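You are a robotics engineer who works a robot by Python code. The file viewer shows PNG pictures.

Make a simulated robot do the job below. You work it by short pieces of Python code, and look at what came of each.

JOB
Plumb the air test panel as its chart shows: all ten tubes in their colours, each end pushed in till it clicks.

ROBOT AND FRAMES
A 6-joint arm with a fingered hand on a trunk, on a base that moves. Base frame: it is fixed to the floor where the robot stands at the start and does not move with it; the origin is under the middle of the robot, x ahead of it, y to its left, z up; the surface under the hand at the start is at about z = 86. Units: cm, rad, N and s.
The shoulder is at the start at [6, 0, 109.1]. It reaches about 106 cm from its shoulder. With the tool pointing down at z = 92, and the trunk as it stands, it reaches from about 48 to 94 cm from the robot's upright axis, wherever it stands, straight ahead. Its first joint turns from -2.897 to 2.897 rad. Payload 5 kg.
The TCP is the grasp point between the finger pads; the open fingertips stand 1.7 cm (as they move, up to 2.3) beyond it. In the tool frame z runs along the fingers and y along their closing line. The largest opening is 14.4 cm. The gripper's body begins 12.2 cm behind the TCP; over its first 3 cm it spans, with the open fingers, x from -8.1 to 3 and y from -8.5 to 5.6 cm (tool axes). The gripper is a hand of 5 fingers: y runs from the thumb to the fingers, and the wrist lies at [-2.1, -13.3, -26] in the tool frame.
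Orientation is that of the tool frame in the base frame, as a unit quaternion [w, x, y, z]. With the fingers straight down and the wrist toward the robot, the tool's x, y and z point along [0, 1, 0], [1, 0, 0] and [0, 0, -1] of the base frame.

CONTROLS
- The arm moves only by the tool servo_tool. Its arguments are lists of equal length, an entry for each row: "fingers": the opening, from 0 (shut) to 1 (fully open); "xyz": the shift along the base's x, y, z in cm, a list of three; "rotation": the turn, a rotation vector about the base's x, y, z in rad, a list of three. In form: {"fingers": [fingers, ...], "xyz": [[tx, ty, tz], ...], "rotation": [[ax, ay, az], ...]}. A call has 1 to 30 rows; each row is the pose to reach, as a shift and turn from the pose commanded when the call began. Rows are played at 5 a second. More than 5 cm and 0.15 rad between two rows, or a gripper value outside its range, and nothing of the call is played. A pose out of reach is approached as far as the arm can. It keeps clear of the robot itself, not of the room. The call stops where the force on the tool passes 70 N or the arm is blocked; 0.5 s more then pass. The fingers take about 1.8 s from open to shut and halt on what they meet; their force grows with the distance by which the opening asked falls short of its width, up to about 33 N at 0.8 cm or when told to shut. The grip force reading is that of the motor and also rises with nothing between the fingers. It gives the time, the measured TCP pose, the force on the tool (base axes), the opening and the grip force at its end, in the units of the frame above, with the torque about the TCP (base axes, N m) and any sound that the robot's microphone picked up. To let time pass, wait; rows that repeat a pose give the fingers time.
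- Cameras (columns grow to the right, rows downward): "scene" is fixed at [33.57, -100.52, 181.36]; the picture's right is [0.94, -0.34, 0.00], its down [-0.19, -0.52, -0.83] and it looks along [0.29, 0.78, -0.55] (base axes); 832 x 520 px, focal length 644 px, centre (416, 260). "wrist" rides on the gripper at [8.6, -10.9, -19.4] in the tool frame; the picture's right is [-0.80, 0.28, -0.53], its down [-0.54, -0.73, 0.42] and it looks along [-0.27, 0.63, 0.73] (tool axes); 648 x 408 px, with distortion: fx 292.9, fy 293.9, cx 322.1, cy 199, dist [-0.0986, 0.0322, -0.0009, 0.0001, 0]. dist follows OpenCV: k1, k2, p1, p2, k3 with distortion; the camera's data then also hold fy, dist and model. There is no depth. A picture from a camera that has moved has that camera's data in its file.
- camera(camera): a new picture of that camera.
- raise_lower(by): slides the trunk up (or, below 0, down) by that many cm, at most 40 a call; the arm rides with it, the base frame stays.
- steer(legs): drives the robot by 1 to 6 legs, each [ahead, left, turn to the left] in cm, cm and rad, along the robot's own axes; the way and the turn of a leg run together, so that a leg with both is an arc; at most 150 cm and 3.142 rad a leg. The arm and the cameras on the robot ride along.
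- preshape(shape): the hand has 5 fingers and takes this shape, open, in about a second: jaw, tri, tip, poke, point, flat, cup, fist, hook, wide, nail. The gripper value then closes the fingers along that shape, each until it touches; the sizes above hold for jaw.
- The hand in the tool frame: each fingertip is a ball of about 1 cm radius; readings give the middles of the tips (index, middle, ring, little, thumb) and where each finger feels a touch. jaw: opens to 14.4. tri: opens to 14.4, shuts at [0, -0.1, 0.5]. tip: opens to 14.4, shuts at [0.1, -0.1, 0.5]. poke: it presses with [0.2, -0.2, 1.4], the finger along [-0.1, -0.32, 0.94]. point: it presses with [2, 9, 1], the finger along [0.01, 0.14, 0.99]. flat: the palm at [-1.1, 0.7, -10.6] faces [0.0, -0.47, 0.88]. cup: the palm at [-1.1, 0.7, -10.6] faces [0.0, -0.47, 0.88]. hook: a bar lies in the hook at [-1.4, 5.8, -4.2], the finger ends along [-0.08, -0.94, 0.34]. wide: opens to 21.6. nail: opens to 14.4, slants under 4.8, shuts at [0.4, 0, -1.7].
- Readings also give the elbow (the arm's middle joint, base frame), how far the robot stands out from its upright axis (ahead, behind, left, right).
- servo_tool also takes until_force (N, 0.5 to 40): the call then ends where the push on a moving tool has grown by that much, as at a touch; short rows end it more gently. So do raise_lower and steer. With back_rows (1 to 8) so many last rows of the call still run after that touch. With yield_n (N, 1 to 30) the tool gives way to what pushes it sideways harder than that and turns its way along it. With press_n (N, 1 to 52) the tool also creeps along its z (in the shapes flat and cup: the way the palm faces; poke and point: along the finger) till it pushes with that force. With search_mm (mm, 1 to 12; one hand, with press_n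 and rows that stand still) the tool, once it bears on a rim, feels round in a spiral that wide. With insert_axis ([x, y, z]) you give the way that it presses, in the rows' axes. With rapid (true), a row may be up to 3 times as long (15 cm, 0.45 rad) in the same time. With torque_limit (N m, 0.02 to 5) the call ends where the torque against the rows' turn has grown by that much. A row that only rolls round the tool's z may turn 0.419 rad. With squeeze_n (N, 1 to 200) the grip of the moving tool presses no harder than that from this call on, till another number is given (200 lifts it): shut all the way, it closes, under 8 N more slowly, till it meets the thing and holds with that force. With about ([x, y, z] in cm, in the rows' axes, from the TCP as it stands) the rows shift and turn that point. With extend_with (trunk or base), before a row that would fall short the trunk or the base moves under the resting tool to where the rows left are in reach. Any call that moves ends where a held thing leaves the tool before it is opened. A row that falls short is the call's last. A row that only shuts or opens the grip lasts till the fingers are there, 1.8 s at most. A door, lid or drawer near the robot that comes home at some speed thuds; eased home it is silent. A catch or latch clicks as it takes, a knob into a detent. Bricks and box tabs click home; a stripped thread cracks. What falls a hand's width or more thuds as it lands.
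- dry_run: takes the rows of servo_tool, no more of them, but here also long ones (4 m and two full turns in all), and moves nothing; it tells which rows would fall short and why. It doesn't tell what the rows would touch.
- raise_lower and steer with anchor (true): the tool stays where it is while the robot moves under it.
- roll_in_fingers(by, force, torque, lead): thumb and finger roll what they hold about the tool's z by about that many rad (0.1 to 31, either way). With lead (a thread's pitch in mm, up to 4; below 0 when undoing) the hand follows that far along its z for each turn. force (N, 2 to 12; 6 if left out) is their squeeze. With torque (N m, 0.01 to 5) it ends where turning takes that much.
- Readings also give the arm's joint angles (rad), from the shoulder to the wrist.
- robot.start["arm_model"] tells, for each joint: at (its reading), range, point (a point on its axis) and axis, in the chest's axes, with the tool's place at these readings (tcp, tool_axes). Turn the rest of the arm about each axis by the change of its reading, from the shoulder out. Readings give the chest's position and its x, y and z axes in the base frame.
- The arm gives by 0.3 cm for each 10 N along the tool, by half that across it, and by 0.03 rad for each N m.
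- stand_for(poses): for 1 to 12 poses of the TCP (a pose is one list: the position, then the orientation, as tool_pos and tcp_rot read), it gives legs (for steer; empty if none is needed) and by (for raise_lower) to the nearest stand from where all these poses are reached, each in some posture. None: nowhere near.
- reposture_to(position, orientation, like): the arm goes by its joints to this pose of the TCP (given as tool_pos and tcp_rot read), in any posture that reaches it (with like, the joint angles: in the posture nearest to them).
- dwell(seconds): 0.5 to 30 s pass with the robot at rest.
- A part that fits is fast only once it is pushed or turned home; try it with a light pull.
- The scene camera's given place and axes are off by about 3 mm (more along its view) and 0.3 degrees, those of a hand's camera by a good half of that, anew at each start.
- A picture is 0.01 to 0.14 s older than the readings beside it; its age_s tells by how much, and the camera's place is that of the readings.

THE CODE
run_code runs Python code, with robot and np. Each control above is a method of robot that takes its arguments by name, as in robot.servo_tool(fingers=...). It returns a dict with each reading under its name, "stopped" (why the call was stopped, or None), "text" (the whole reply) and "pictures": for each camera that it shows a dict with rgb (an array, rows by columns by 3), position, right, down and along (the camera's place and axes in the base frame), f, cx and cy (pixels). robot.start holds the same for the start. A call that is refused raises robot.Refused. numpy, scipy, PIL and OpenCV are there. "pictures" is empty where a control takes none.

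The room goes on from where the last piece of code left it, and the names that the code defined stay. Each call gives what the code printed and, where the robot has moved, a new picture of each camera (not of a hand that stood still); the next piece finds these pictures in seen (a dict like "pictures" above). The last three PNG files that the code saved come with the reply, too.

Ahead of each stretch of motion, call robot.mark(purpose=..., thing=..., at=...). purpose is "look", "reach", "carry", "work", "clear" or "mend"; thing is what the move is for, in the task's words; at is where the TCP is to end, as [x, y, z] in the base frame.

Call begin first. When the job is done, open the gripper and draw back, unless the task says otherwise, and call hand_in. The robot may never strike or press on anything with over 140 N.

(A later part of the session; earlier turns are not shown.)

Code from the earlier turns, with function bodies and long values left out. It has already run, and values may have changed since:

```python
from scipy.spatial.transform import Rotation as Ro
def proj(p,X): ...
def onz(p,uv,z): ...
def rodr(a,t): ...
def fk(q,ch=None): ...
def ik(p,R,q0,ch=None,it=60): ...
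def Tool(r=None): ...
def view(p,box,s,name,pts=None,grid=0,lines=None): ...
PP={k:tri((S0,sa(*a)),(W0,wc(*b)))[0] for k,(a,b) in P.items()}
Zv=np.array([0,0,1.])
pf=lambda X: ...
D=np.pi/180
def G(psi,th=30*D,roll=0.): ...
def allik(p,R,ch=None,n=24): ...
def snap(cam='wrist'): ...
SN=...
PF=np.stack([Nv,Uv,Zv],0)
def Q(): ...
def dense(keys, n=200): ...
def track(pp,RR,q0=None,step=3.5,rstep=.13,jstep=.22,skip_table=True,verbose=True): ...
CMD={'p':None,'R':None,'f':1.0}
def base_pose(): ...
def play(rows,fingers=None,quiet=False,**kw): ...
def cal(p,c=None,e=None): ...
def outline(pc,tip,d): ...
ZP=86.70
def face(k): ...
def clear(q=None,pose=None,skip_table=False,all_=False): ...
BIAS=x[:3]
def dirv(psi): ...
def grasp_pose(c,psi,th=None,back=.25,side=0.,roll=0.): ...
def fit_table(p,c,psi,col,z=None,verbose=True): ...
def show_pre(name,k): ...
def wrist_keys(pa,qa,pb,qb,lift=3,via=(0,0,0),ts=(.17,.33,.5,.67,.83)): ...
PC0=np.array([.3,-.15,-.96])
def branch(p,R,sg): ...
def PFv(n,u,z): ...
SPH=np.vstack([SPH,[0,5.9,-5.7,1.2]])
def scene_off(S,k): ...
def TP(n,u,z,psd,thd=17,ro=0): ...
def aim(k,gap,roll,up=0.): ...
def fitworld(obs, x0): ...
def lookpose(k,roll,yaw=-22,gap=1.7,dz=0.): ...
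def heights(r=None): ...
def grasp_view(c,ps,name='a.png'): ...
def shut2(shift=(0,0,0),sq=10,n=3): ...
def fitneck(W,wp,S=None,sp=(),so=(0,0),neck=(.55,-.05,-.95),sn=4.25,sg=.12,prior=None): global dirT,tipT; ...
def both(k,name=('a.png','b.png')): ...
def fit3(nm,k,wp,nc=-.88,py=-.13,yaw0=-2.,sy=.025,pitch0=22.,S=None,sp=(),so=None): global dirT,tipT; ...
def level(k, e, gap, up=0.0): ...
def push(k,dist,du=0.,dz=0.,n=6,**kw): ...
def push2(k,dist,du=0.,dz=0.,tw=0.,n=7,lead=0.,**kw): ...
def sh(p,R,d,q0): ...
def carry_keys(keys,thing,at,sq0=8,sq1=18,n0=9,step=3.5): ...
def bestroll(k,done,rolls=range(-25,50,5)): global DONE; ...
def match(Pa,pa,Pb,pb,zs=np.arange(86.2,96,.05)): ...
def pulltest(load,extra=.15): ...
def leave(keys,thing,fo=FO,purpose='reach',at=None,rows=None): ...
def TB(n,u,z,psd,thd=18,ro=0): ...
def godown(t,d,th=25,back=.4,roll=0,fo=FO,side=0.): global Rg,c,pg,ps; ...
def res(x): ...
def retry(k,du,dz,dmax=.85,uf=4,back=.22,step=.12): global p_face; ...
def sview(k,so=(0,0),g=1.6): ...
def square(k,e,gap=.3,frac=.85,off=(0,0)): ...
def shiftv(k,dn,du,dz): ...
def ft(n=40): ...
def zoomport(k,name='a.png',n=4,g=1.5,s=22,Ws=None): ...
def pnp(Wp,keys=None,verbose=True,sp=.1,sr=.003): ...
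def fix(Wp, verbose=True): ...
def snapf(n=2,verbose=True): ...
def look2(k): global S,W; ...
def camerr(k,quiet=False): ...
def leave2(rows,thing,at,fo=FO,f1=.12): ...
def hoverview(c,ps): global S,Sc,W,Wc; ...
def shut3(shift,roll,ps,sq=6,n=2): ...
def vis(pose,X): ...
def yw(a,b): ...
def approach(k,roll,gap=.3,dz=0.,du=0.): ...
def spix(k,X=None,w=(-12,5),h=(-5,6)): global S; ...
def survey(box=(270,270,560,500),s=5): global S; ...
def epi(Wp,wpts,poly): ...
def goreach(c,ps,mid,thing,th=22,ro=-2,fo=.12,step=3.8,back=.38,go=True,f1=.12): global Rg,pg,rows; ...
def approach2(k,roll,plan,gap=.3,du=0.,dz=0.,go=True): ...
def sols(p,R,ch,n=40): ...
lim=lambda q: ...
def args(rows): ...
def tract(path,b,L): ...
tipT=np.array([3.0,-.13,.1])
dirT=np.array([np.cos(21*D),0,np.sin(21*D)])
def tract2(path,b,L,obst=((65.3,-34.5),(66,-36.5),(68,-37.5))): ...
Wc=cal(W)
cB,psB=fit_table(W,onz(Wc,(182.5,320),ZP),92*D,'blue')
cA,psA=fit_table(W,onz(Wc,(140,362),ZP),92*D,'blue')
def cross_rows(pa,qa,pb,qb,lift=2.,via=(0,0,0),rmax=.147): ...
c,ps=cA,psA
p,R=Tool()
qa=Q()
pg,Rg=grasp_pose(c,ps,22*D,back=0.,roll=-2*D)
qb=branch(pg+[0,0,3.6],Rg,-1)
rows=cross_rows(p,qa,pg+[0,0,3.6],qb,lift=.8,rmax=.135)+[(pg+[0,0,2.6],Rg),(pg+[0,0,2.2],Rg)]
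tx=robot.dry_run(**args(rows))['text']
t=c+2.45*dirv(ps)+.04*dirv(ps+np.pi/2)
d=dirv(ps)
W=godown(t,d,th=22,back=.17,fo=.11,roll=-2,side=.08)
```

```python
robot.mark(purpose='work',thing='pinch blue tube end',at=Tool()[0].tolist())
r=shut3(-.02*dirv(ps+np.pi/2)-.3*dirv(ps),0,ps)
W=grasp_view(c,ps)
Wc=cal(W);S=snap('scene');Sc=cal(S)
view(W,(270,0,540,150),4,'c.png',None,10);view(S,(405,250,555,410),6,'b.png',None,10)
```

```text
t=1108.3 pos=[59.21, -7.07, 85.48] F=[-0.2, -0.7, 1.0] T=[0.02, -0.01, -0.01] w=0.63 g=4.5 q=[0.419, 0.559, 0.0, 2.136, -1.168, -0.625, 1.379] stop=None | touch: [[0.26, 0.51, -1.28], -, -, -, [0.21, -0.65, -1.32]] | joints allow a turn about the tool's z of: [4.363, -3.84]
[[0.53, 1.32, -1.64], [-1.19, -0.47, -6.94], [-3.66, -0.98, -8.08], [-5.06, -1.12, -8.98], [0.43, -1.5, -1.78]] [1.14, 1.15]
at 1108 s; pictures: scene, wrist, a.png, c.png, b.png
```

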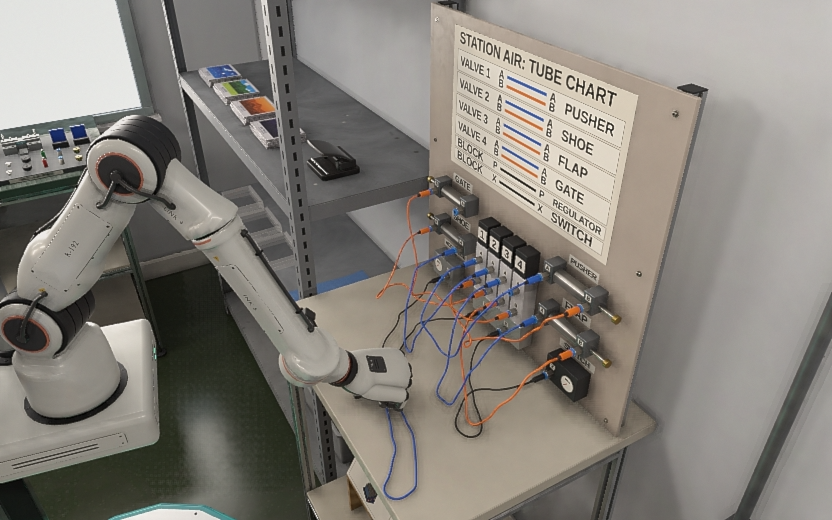

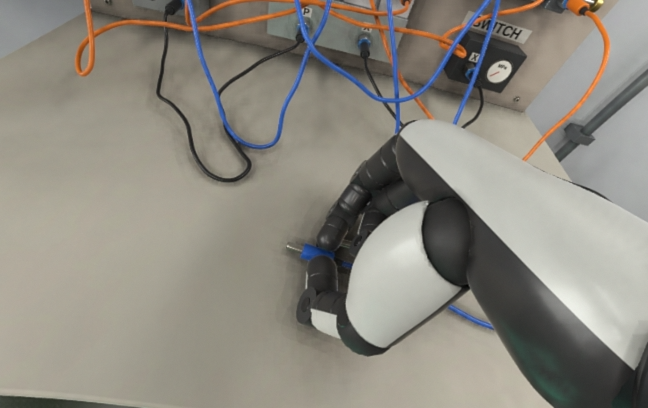

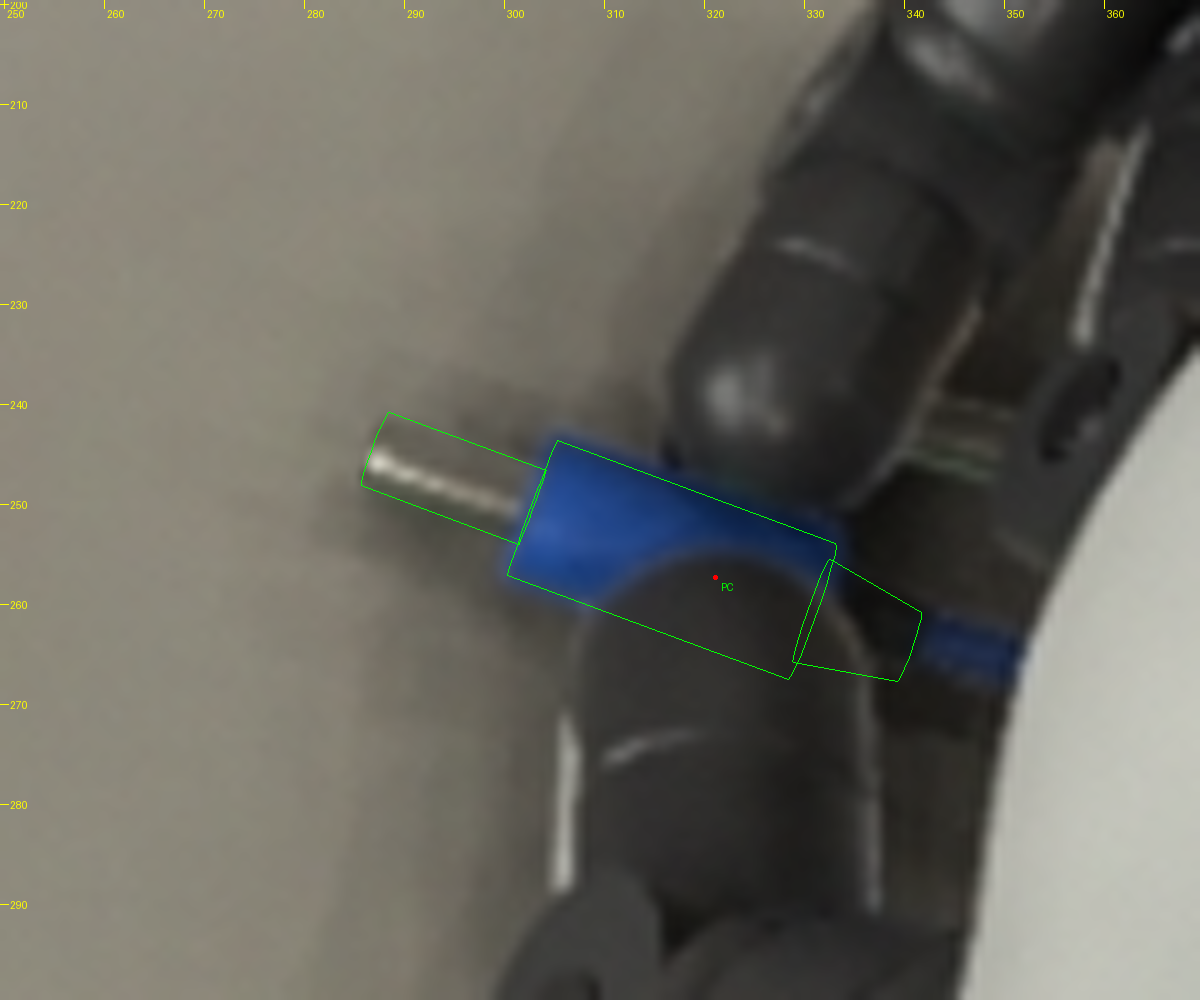

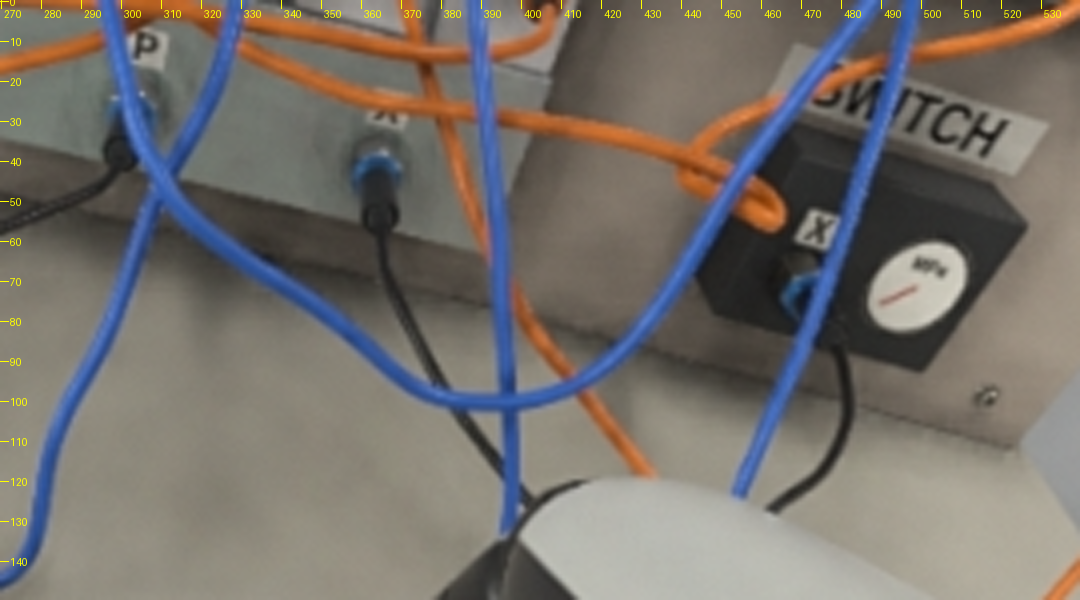

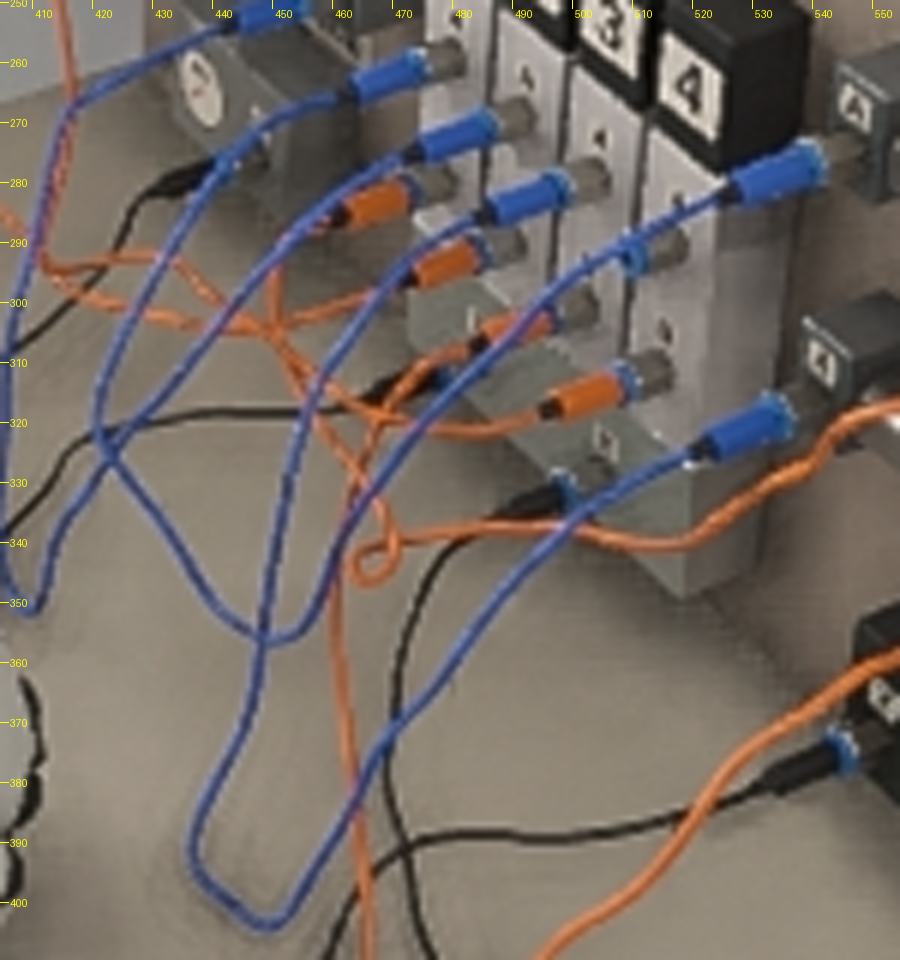

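```python
import inspect
print(Q(),Tool())
```

```text
[ 0.42  0.56  0.    2.14 -1.17 -0.62  1.38] (array([59.21, -7.07, 85.48]), array([[ 0.05,  1.  ,  0.05],
       [ 0.93, -0.06,  0.37],
       [ 0.37,  0.03, -0.93]]))
at 1108 s; pictures: none, as the robot has not moved
```

```python
print(tipT,dirT,BIAS,PC0)
from PIL import Image
Image.fromarray(S['rgb']).resize((1664,1040),Image.LANCZOS).save('s.png')
Image.fromarray(W['rgb']).resize((1296,816),Image.LANCZOS).save('w.png')
print({k:pf(face(k)).round(1).tolist() for k in PP})
```

```text
[ 3.09 -0.02 -0.05] [0.94 0.01 0.33] [0.15 0.11 0.03] [ 0.3  -0.15 -0.96]
{'gateB': [85.1, 10.0, 112.5], 'gateA': [85.1, -1.0, 112.5], 'shoeB': [85.1, 10.0, 102.5], 'shoeA': [85.1, -1.0, 102.5], 'reg': [85.1, 4.0, 91.8], '1A': [85.1, -8.9, 104.0], '1B': [85.1, -8.9, 98.5], '2A': [85.1, -13.3, 104.0], '2B': [85.1, -13.3, 98.5], 'P': [85.1, -11.5, 91.8], 'X': [85.1, -19.5, 91.8], 'sw': [85.1, -35.0, 91.8], '3A': [85.1, -17.7, 104.0], '3B': [85.1, -17.7, 98.5], '4A': [85.1, -22.1, 104.0], '4B': [85.1, -22.1, 98.5], 'pushA': [85.1, -29.9, 112.5], 'pushB': [85.1, -41.0, 112.5], 'flapA': [85.1, -30.0, 102.5], 'flapB': [85.1, -41.0, 102.5]}
at 1108 s; pictures: s.png, w.png
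```

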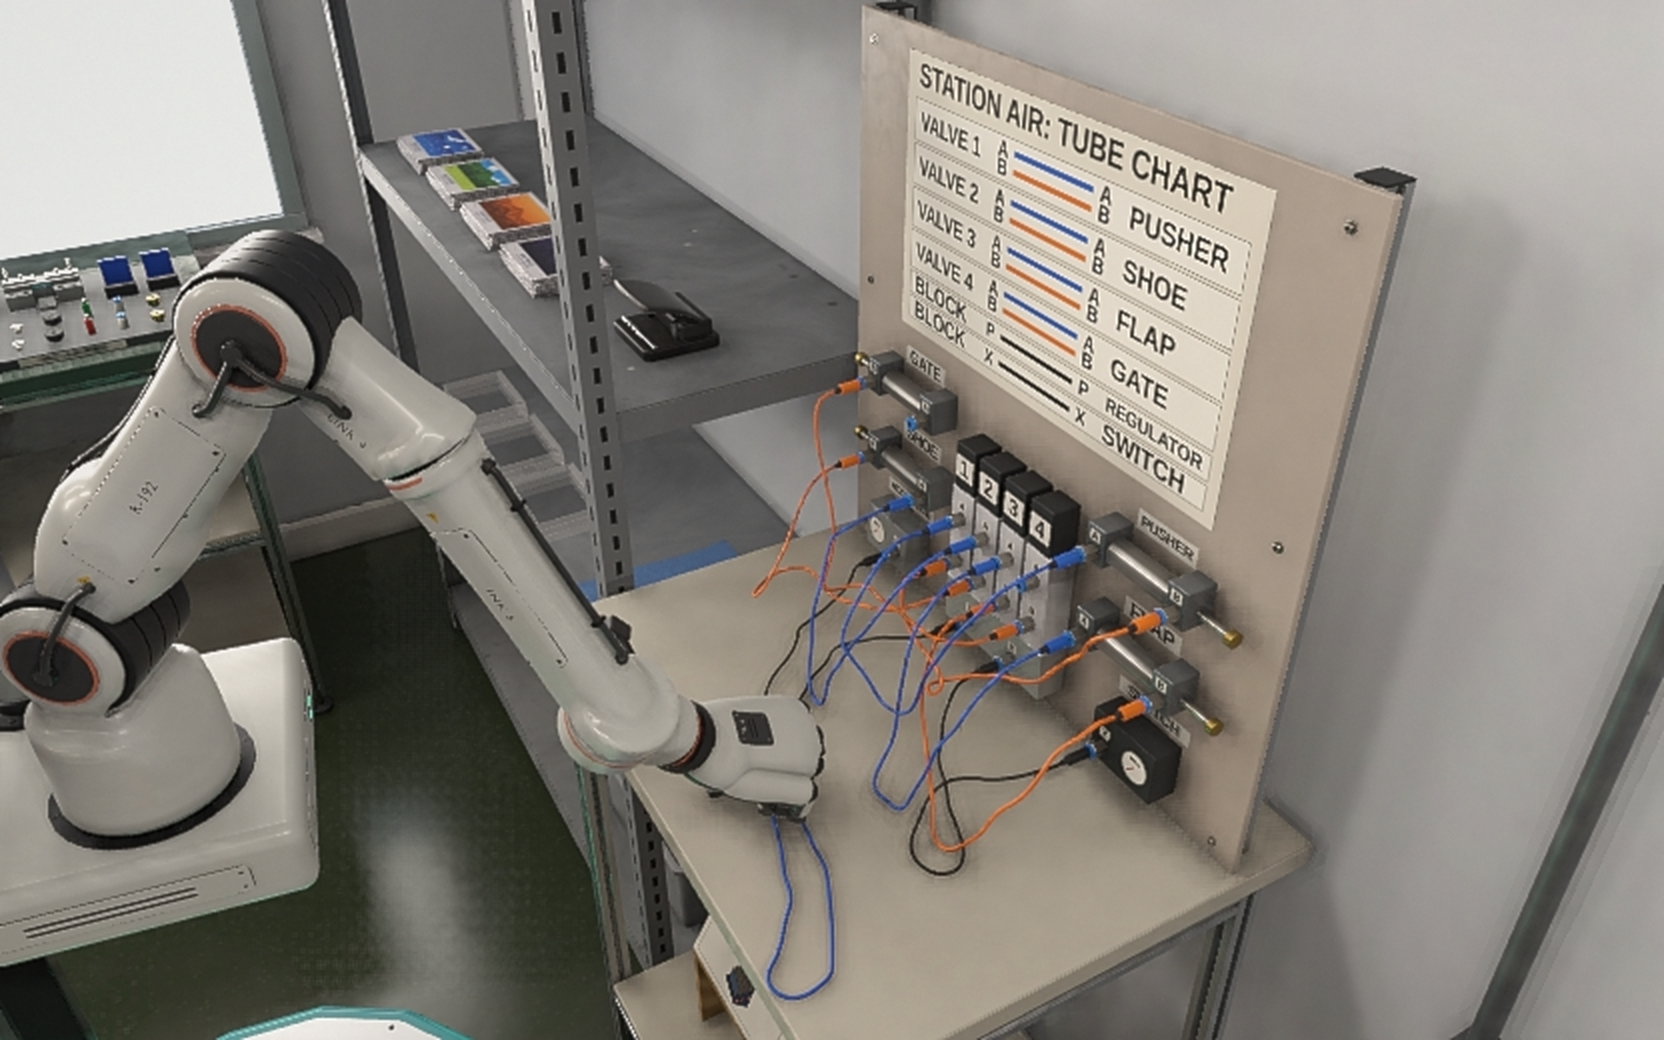

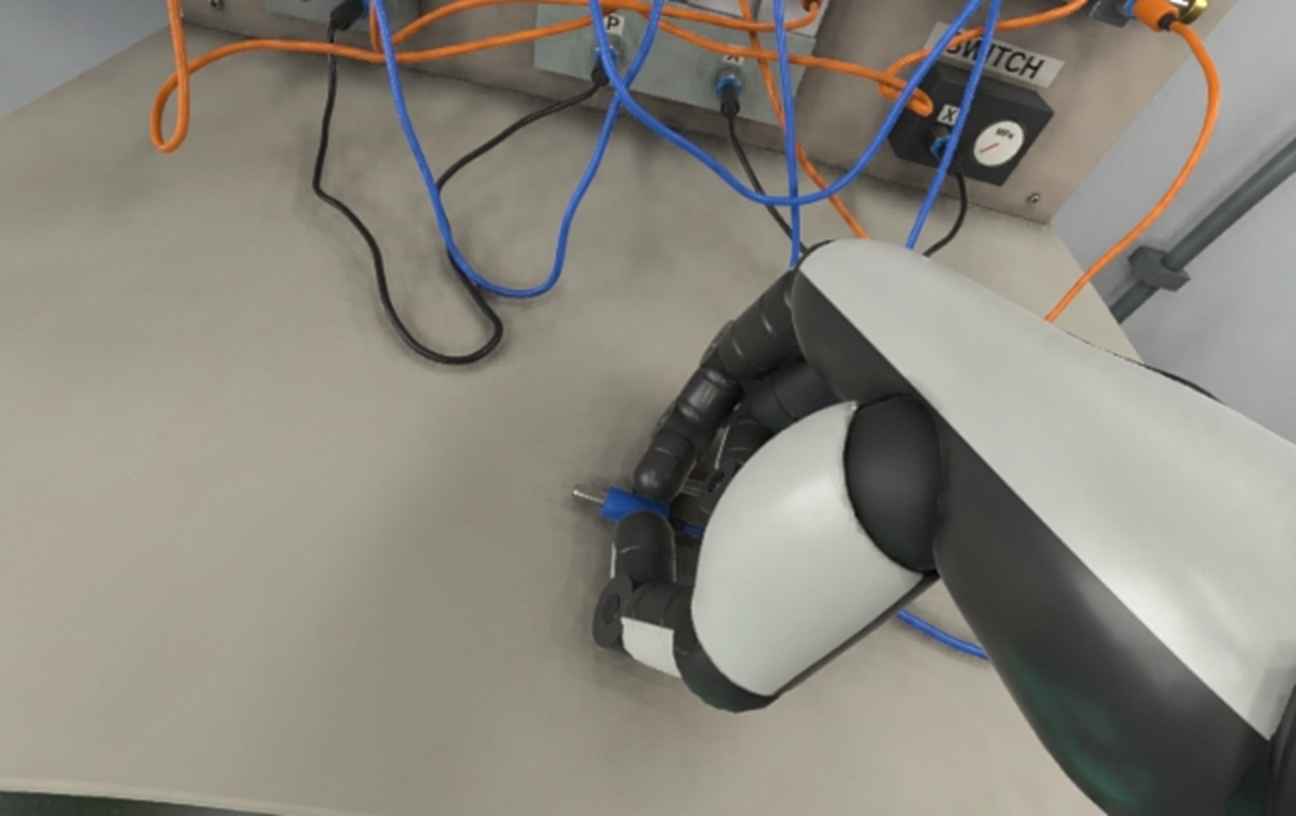

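```python
print('1A-pushA')
epi(W,[(297,2),(310,46),(350,78),(390,100),(425,86),(452,45),(470,22),(486,2)],[(461,266),(448,271),(436,284),(421,318),(424,328),(440,350),(450,356.5),(457,352),(465,332),(480,314),(497,297),(525,282)])
print('3A-flapA')
epi(W,[(390,2),(394,50),(397,100),(398,130)],[(485,286),(474,295),(459,312),(454,330),(452,360),(438,387),(440,398),(448,403)])
epi(W,[(497,2),(485,45),(470,90),(456,122)],[(448,403),(456,398),(466,380),(482,360),(498,338),(520,325)])
view(S,(380,200,620,440),6,'s.png',None,20)
for k,roll in (('4A',20),):
    p,R=lookpose(k,roll,gap=2,dz=0)
    print(pf(p),[q.round(2) for q in allik(p,R)])
    p,R=aim(k,-1.6,roll);print([q.round(2) for q in allik(p,R)])
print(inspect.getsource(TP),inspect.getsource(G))
```

```text
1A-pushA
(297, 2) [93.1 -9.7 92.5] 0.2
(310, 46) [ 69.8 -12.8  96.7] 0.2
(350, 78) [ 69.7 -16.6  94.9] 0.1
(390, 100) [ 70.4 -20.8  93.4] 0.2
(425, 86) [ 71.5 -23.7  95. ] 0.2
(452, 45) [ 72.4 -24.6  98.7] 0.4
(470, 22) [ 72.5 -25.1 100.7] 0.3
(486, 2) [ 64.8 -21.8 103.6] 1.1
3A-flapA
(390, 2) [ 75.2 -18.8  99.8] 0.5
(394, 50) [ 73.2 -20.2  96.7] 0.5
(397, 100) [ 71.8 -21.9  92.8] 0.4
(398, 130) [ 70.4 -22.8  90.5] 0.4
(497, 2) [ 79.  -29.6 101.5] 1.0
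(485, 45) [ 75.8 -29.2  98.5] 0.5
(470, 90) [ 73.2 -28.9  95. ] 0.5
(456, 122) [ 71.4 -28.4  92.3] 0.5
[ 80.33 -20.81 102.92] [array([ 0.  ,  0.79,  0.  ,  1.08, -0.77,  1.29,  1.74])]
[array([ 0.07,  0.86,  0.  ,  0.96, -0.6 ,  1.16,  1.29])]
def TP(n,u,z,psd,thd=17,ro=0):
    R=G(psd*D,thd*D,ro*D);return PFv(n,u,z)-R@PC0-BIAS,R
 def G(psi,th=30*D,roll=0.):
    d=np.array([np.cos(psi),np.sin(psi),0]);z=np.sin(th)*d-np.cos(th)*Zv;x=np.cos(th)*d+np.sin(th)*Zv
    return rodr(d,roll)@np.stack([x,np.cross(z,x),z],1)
at 1108 s; pictures: s.png
```

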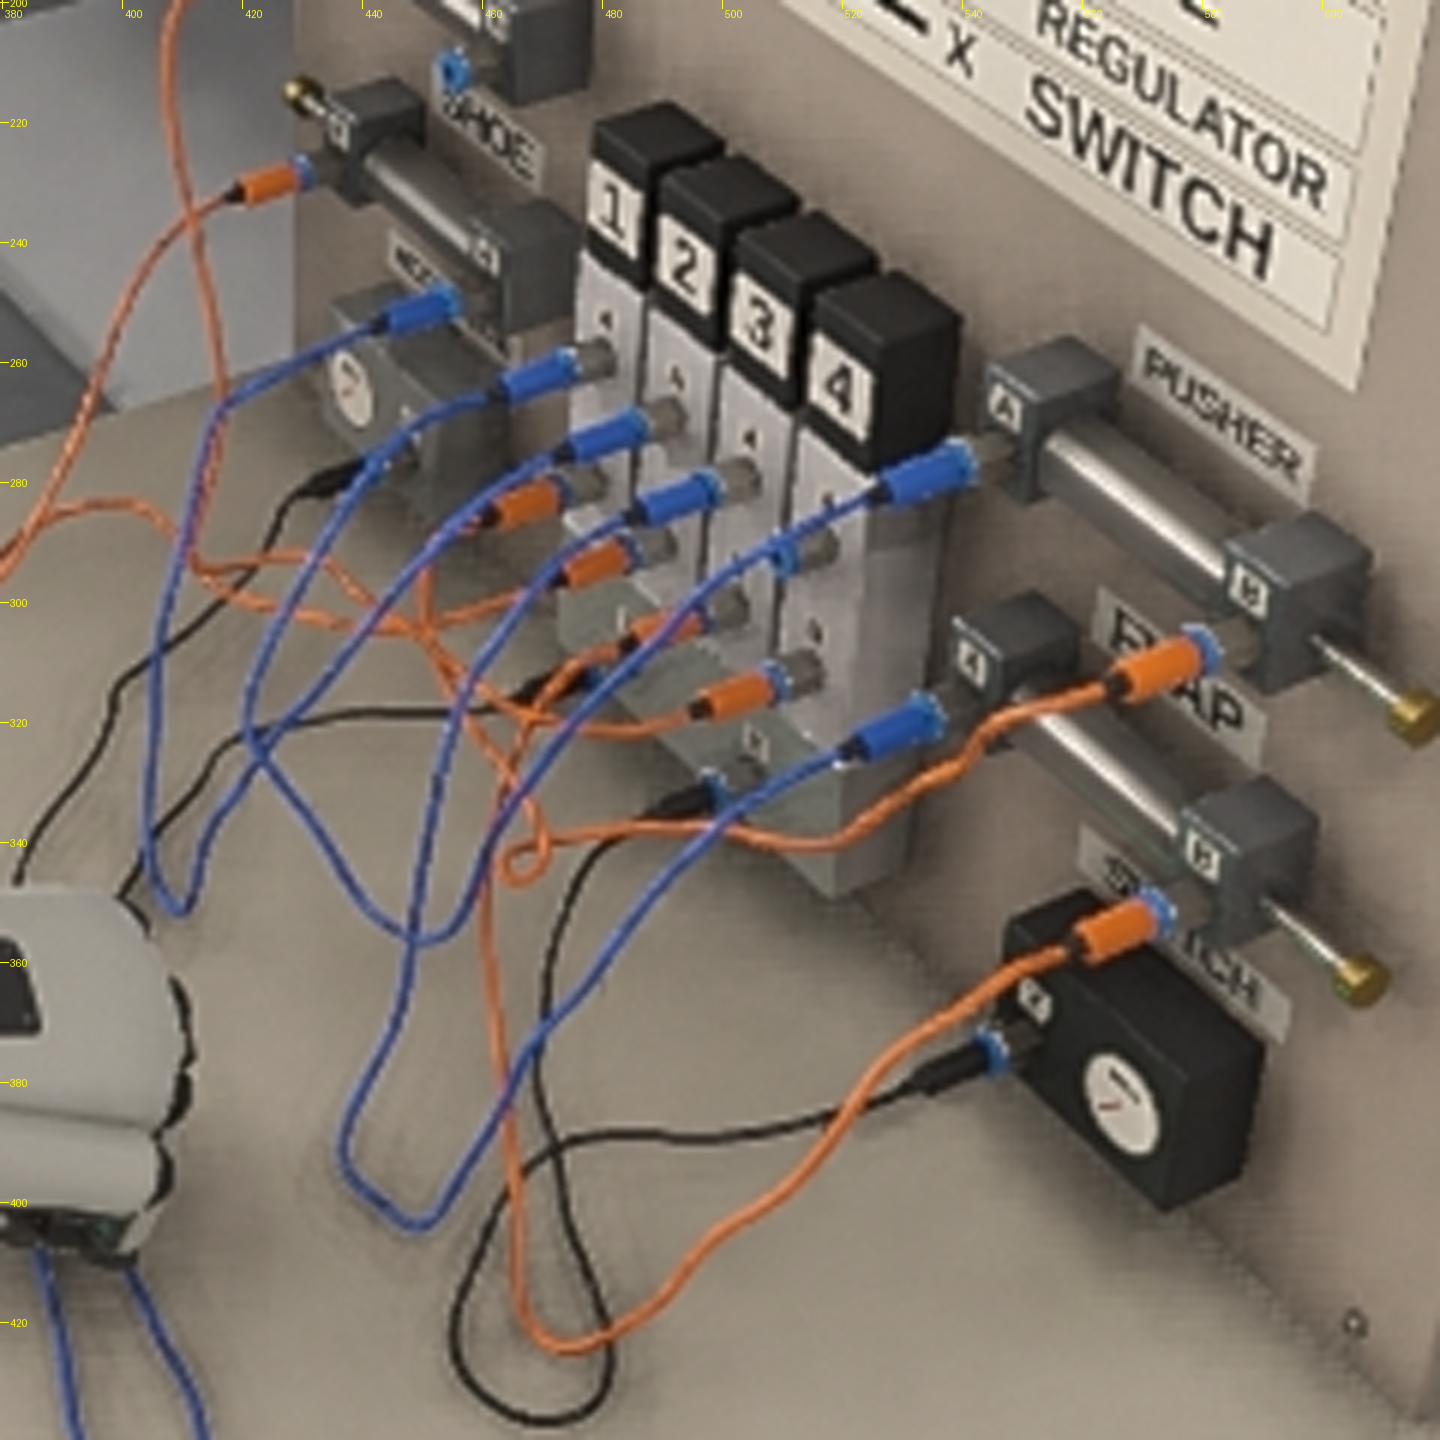

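```python
tipT=np.array([3.0,-.13,.1]);dirT=np.array([np.cos(21*D),0,np.sin(21*D)])
def poly(pts):
    P=np.array(pts,float);return np.vstack([a+(b-a)*np.linspace(0,1,12)[:,None] for a,b in zip(P[:-1],P[1:])])
LO={'pushA':poly([(82,-29.9,112.5),(79,-29,111),(76,-27.6,108),(73.8,-26.2,104),(72.5,-25.1,100.7),(71.5,-23.7,95),(70.4,-20.8,93.4),(69.7,-16.6,94.9),(69.8,-12.8,96.7)]),
'3A':poly([(82,-17.7,104),(78,-18,102.8),(75.2,-18.8,99.8),(73.2,-20.2,96.7)]),
'flapA':poly([(82,-30,102.5),(79,-29.6,101.5),(75.8,-29.2,98.5),(73.2,-28.9,95)])}
def lclear(p,R,LO=LO):
    c=(p+BIAS+SPH[:,:3]@R.T)@PF.T;o=[]
    for k,P in LO.items():
        d=np.linalg.norm(c[:,None]-P[None],axis=2).min(1)-SPH[:,3]-.2;i=d.argmin();o.append((k,SN[i],round(float(d[i]),1)))
    return o
for roll in (8,14,20):
    print('roll',roll)
    for nm,(p,R) in (('look',lookpose('4A',roll,gap=2)),('look dz1.5',lookpose('4A',roll,gap=2,dz=1.5)),('aim',aim('4A',.3,roll)),('full',aim('4A',-1.6,roll))):
        q=ik(p,R,[0,.8,0,1.05,-.7,1.2,1.5])[0];print('  ',nm,clear(q,skip_table=True,all_=True)[:3],lclear(p,R))
p,R=aim('4A',-1.6,20);c=(p+BIAS+SPH[:,:3]@R.T)@PF.T
for n_,c_,r_ in zip(SN,c,SPH[:,3]): print(n_,c_.round(1),r_)
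```

```text
roll 8
   look [(0.9, '3A:thb2'), (2.2, '2A:thb2'), (4.1, '4A:thb')] [('pushA', 'pip', -0.6), ('3A', 'thb', 1.1), ('flapA', 'idx2', 5.2)]
   look dz1.5 [(2.2, '3A:thb2'), (3.1, '2A:thb2'), (4.4, 'parts:thb3')] [('pushA', 'pip', -0.4), ('3A', 'thb', 2.2), ('flapA', 'idx2', 6.2)]
   aim [(0.8, '3A:thb2'), (1.4, 'pushA:kn1'), (3.2, 'flapA:idx2')] [('pushA', 'kn2', -1.5), ('3A', 'thb2', 0.9), ('flapA', 'idx2', 3.6)]
   full [(0.3, '3A:thb2'), (0.7, 'pushA:kn1'), (2.6, 'parts:idx')] [('pushA', 'kn2', -0.8), ('3A', 'thb2', 0.8), ('flapA', 'pip', 3.5)]
roll 14
   look [(1.2, '3A:thb2'), (2.7, '2A:thb2'), (4.1, '4A:thb')] [('pushA', 'pip', -0.6), ('3A', 'thb', 1.3), ('flapA', 'idx2', 4.8)]
   look dz1.5 [(2.3, '3A:thb'), (3.7, '2A:thb2'), (4.5, '4A:thb')] [('pushA', 'pip', -0.9), ('3A', 'thb', 2.4), ('flapA', 'idx2', 5.8)]
   aim [(1.2, '3A:thb2'), (1.6, 'pushA:kn1'), (2.7, 'flapA:pip')] [('pushA', 'kn2', -2.1), ('3A', 'thb2', 1.4), ('flapA', 'pip', 3.0)]
   full [(0.8, '3A:thb2'), (0.9, 'pushA:kn1'), (2.3, 'flapA:pip')] [('pushA', 'kn2', -0.9), ('3A', 'thb2', 1.2), ('flapA', 'pip', 2.7)]
roll 20
   look [(1.6, '3A:thb2'), (3.1, '2A:thb2'), (4.1, '4A:thb')] [('pushA', 'kn1', -0.9), ('3A', 'thb', 1.5), ('flapA', 'pip', 4.2)]
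   look dz1.5 [(2.5, '3A:thb'), (4.2, '2A:thb2'), (4.6, '4A:thb')] [('pushA', 'pip', -1.0), ('3A', 'thb', 2.6), ('flapA', 'idx2', 5.4)]
   aim [(1.6, '3A:thb2'), (1.9, 'pushA:kn1'), (2.1, 'flapA:pip')] [('pushA', 'kn2', -1.9), ('3A', 'thb2', 1.8), ('flapA', 'pip', 2.3)]
   full [(1.2, '3A:thb2'), (1.3, 'pushA:kn1'), (1.5, 'flapA:pip')] [('pushA', 'kn2', -0.6), ('3A', 'thb2', 1.7), ('flapA', 'pip', 1.9)]
idx [ 83.5 -23.9 103.9] 0.95
thb [ 83.3 -21.  105.3] 1.0
idx2 [ 83.  -26.5 104.6] 1.1
kn1 [ 81.9 -28.8 108.8] 2.0
kn2 [ 78.2 -27.8 107.7] 2.2
kn4 [ 74.2 -27.6 108.4] 1.8
lit [ 75.9 -25.9 104.8] 1.1
mid [ 81.  -25.4 105.4] 1.1
thb2 [ 82.7 -18.1 107. ] 1.25
thb3 [ 81.5 -19.3 113.3] 2.5
palm1 [ 79.2 -24.2 115.1] 3.4
palm2 [ 74.5 -23.6 113.4] 3.2
carp [ 75.5 -20.8 120.5] 4.5
wrist [ 72.5 -17.4 129.7] 5.8
cam [ 84.9 -18.8 127.2] 1.6
pip [ 82.1 -29.5 105.8] 1.3
at 1108 s; pictures: none, as the robot has not moved
```

```python
k='4A';roll=18
CMD['p']=None;CMD['R']=None
p,R=base_pose()
pre=[(p+np.array([0,0,z]),R) for z in (.5,1.2,2.8)]
pa=p+PFv(.3,-.6,5.2);pre.append((pa,R))
q=Q()
for a,b in pre: q=ik(a,b,q)[0]
qa=q
pl,Rl=lookpose(k,roll,gap=2,dz=.8)
qh=np.array([0,.7,0,1.2,-.8,1.2,1.7])
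Rb=rodr(Zv,22*D)@Rl
for nb,ub,zb in ((70,-18.5,110),):
    pb=PFv(nb,ub,zb)-Rb@PC0-BIAS
    qb,e=ik(pb,Rb,qh);print(qb.round(2),e)
    mid=cross_rows(pa,qa,pb,qb,lift=3,via=PFv(-2.5,-1.5,0))
    post,info=track(*dense([(pb,Rb),(pl+PFv(-3.2,1.3,2.6),rodr(Zv,6*D)@Rl),(pl,Rl)]),q0=qb,step=2.6)
    rows=pre+mid+post+[post[-1]]
    print(len(rows))
    for a,b in rows: print(pf(a+b@PC0+BIAS).round(1),round(np.degrees(np.arctan2((b@dirT)[1],(b@dirT)[0]))),round(np.degrees(np.arcsin((b@dirT)[2]))),min(lclear(a,b),key=lambda x:x[2]))
print(robot.dry_run(**args(rows[:30]))['text'])
```

```text
[ 0.05  0.35  0.    1.62 -0.64  0.97  1.48] 1.7138105671811214e-05
n 12 min|j6| 0.063 lim 0.32 clear (8.7, 'table:thb2') path [[58.0, -18.0, 94.0], [59.0, -19.0, 99.0], [60.0, -19.0, 102.0], [62.0, -19.0, 105.0], [65.0, -19.0, 108.0], [68.0, -19.0, 109.0]]
{'ok': True, 'n': 7, 'lim': 0.95, 'minj6': 0.97, 'clear': (2.0, '3A:thb'), 'qend': array([-0.01,  0.78,  0.  ,  1.09, -0.83,  1.3 ,  1.79])}
24
[ 57.2 -16.7  87. ] 86 1 ('pushA', 'pip', 6.2)
[ 57.2 -16.7  87.7] 86 1 ('pushA', 'pip', 6.0)
[ 57.2 -16.7  89.3] 86 1 ('pushA', 'pip', 5.8)
[ 57.5 -17.3  91.7] 86 1 ('pushA', 'pip', 5.9)
[ 57.8 -17.8  94.2] 79 -1 ('pushA', 'pip', 7.3)
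[ 58.2 -18.2  96.5] 72 -2 ('pushA', 'pip', 8.3)
[ 58.8 -18.6  98.7] 66 -3 ('pushA', 'pip', 8.6)
[ 59.5 -18.8 100.6] 59 -3 ('pushA', 'pip', 9.0)
[ 60.4 -19.  102.4] 53 -2 ('pushA', 'pip', 9.3)
[ 61.3 -19.2 104. ] 47 -2 ('pushA', 'pip', 9.5)
[ 62.5 -19.2 105.4] 41 -1 ('pushA', 'pip', 9.6)
[ 63.7 -19.2 106.7] 34 0 ('pushA', 'idx2', 9.4)
[ 65.1 -19.1 107.8] 28 0 ('pushA', 'idx2', 9.0)
[ 66.6 -19.  108.7] 22 1 ('pushA', 'idx2', 8.5)
[ 68.2 -18.8 109.4] 16 1 ('pushA', 'idx2', 7.8)
[ 70.  -18.5 110. ] 9 0 ('pushA', 'idx2', 7.1)
[ 71.1 -18.7 109.8] 7 0 ('pushA', 'idx2', 6.4)
[ 73.1 -19.  109.2] 2 0 ('pushA', 'idx2', 4.9)
[ 75.1 -19.4 108.4] -2 0 ('pushA', 'pip', 3.4)
[ 77.1 -19.7 107.5] -6 0 ('pushA', 'pip', 1.7)
[ 78.8 -20.2 106.3] -10 0 ('pushA', 'pip', -0.0)
[ 79.9 -20.8 105.3] -12 0 ('pushA', 'pip', -1.1)
[ 80.4 -21.  104.8] -13 0 ('pushA', 'pip', -0.8)
[ 80.4 -21.  104.8] -13 0 ('pushA', 'pip', -0.8)
every row is in reach
fingertips at the last pose, as now bent (base frame): [[82.2, -9.2, 105.0], [78.8, -8.0, 109.7], [76.4, -7.0, 110.1], [74.7, -6.7, 110.4], [82.5, -6.5, 105.9]]
at 1108 s; pictures: scene, wrist
```

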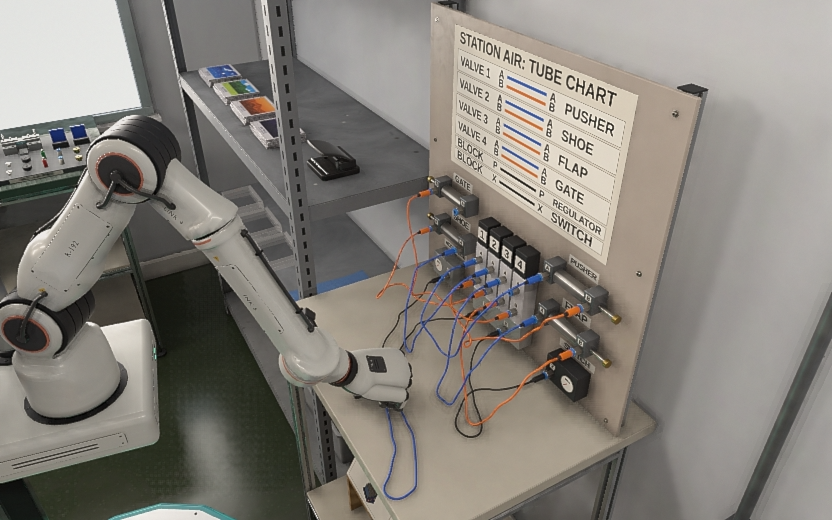

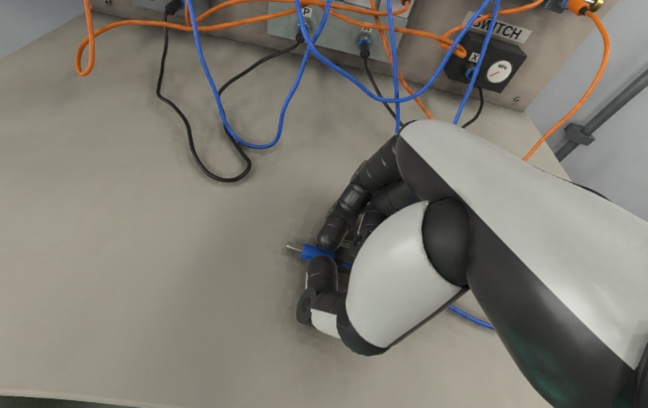

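```python
robot.mark(purpose='carry',thing='blue tube end to valve 4 A',at=pl.tolist())
r=play(rows,0.0,squeeze_n=18)
print(Q())
if not r['stopped']:
    look2(k);spix(k)
```

```text
t=1113.4 pos=[82.69, -7.49, 103.77] F=[0.0, 0.1, 0.2] T=[-0.02, -0.01, 0.0] w=0.35 g=8.2 q=[-0.01, 0.766, 0.0, 1.103, -0.833, 1.288, 1.789] stop=None | touch: [[0.27, 0.47, -1.15], -, -, -, [0.28, -0.5, -1.09]] | joints allow a turn about the tool's z of: [0.524, -1.047]
[-0.01  0.77  0.    1.1  -0.83  1.29  1.79]
pose-cmd: cam [-0.04 -0.05  0.17] reading [-0.   -0.03 -0.01] fixed [-0.05 -0.01  0.07]
[[0.47, 1.07, -1.6], [-1.26, -0.35, -8.38], [-3.59, -0.52, -9.32], [-5.29, -0.79, -10.01], [0.43, -1.32, -1.73]] so [ 0.21 -1.34]
model tip [501.31 291.91] front [494.99 292.46]
    [489 490 491 492 493 494 495 496 497 498 499 500 501 502 503 504 505]
287 [146 150 143 133 110 127 126 112  55 107 124 121 123 125 126 126 117]
288 [147 138 129 131 115 128 128 105  58 121 123 120 123 129 129 129 127]
289 [136 133 130 137 119 125 129 104  58 118 120 120 124 126 131 128 125]
290 [134 133 139 137 108 105  97  98  59 116 121 117 118 130 134 127 125]
291 [134 140 140 135 108  62  56  77  68 119 109 111 106 121 131 128 102]
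292 [140 141 141 134 117  63  61 104 131 189 204 227 211 105 124 102  77]
293 [141 140 136 122 122  71  84 183 140 106  96  99  95  74  71  62  64]
294 [140 128 123 121 128  69  49  81  91 110 117 124 114  72  57  66  97]
295 [131 125 125 137 136  81  55  58  78 148 129  93  76  71  63 122 120]
296 [129 128 139 140 136 110 115  90  64 105  87  68 105 145 117 132 116]
297 [136 140 142 139 125 116 138  96  83  70  60  72  92  98 110 132 116]
at 1113 s; pictures: scene, wrist, a.png, b.png, c.png
```

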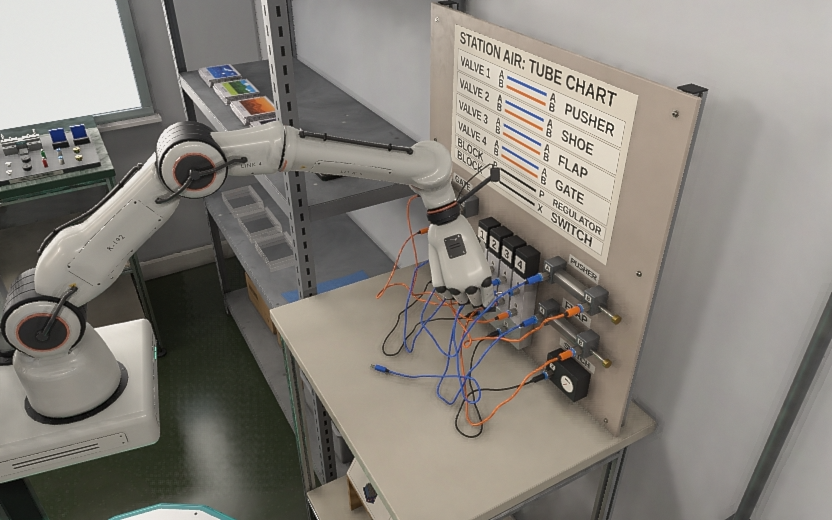

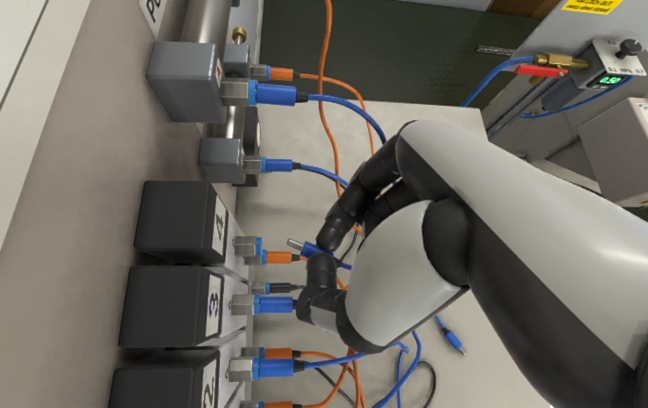

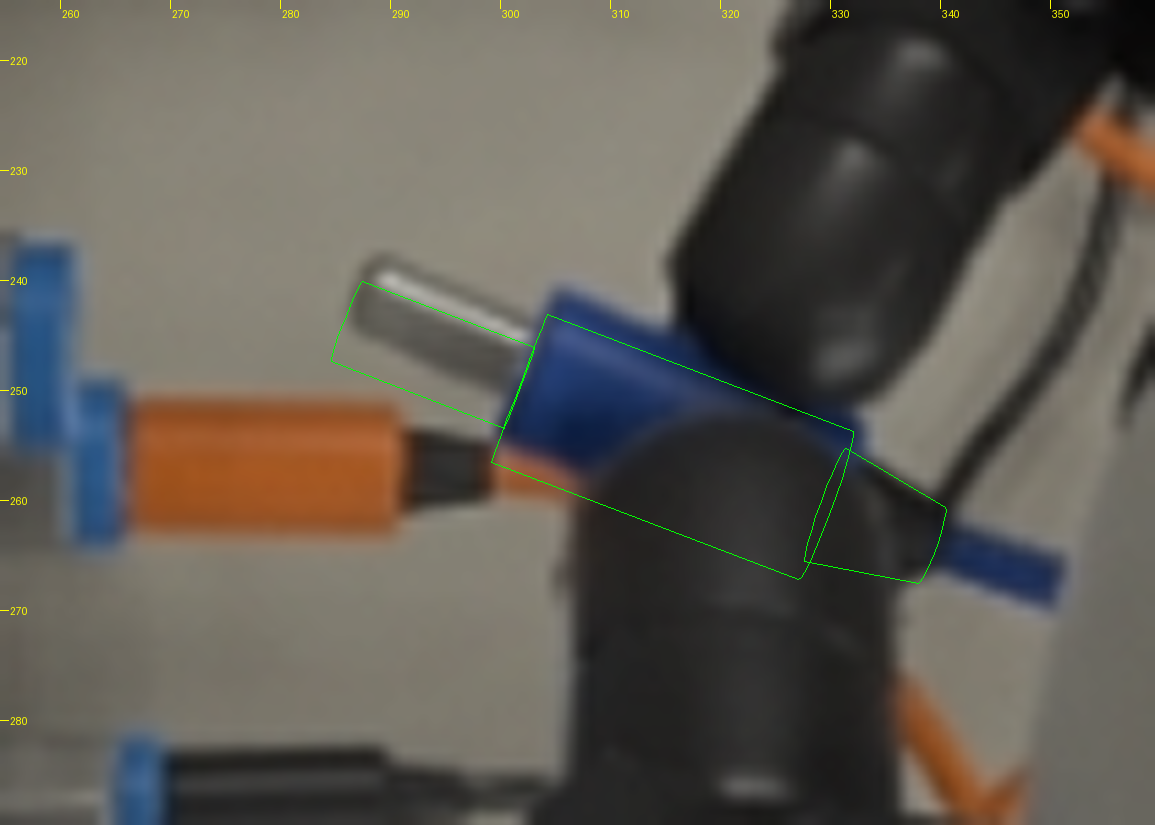

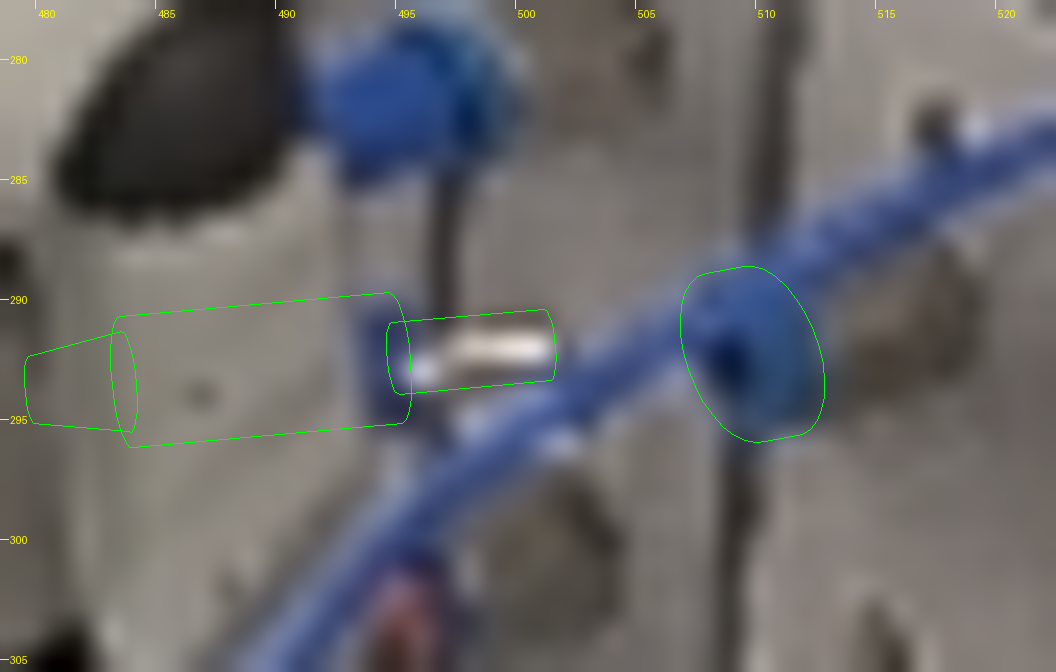

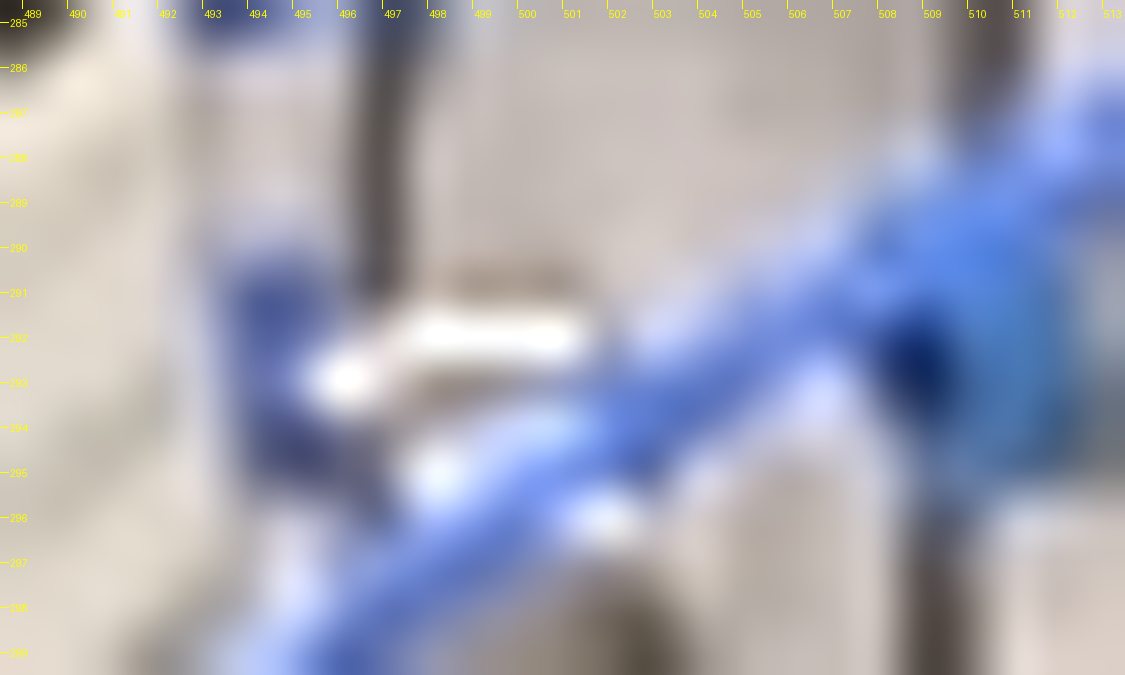

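```python
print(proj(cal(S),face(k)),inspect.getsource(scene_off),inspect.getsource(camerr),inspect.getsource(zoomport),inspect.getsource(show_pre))
for kk in ('gateA',): print(kk,scene_off(S,kk))
fit3('a',k,[(0,(287.2,241.0)),(1.3,(302.3,247.7)),(4.4,(339.6,264.0))],sy=.08,S=S,sp=[(0,(501.6,291.95)),(1.3,(495.4,292.65))],py=-.13,nc=-.9,pitch0=21,yaw0=0,so=(0.0,0.1))
```

```text
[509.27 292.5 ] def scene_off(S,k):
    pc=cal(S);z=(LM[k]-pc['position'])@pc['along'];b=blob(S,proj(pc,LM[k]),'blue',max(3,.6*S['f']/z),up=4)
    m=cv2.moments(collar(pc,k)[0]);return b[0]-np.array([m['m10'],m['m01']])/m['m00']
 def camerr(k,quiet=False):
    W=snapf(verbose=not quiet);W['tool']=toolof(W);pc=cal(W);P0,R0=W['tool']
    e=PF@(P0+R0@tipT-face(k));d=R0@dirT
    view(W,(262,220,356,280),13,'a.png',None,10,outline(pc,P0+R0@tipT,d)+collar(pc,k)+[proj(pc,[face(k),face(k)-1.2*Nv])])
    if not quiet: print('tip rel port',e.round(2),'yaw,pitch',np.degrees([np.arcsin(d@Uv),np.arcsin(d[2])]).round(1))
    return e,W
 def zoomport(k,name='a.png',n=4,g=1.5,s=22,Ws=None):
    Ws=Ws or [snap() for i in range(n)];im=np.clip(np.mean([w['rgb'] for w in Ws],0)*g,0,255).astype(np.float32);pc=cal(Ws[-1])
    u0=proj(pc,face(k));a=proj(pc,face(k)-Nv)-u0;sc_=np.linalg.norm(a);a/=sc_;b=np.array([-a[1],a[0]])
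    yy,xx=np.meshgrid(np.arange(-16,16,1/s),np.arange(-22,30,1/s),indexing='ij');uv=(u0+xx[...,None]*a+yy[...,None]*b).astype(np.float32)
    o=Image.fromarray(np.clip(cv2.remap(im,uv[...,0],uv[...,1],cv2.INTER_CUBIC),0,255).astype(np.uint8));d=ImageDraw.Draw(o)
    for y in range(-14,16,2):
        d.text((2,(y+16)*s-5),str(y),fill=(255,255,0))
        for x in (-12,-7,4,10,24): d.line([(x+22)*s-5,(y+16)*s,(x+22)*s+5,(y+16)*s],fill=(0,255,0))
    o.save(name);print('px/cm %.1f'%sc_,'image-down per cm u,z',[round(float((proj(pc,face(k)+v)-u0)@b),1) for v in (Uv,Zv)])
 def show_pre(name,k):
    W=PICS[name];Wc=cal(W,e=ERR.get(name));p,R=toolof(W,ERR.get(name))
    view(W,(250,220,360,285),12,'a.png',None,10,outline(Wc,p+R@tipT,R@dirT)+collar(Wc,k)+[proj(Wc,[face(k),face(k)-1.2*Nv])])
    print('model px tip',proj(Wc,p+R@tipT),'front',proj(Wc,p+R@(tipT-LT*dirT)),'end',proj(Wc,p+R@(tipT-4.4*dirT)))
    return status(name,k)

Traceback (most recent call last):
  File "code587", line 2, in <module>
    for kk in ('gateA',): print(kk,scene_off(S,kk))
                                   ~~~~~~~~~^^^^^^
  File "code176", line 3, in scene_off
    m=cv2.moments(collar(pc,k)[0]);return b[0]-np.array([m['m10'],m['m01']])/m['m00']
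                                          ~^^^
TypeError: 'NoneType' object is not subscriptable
at 1113 s; pictures: none, as the robot has not moved
```

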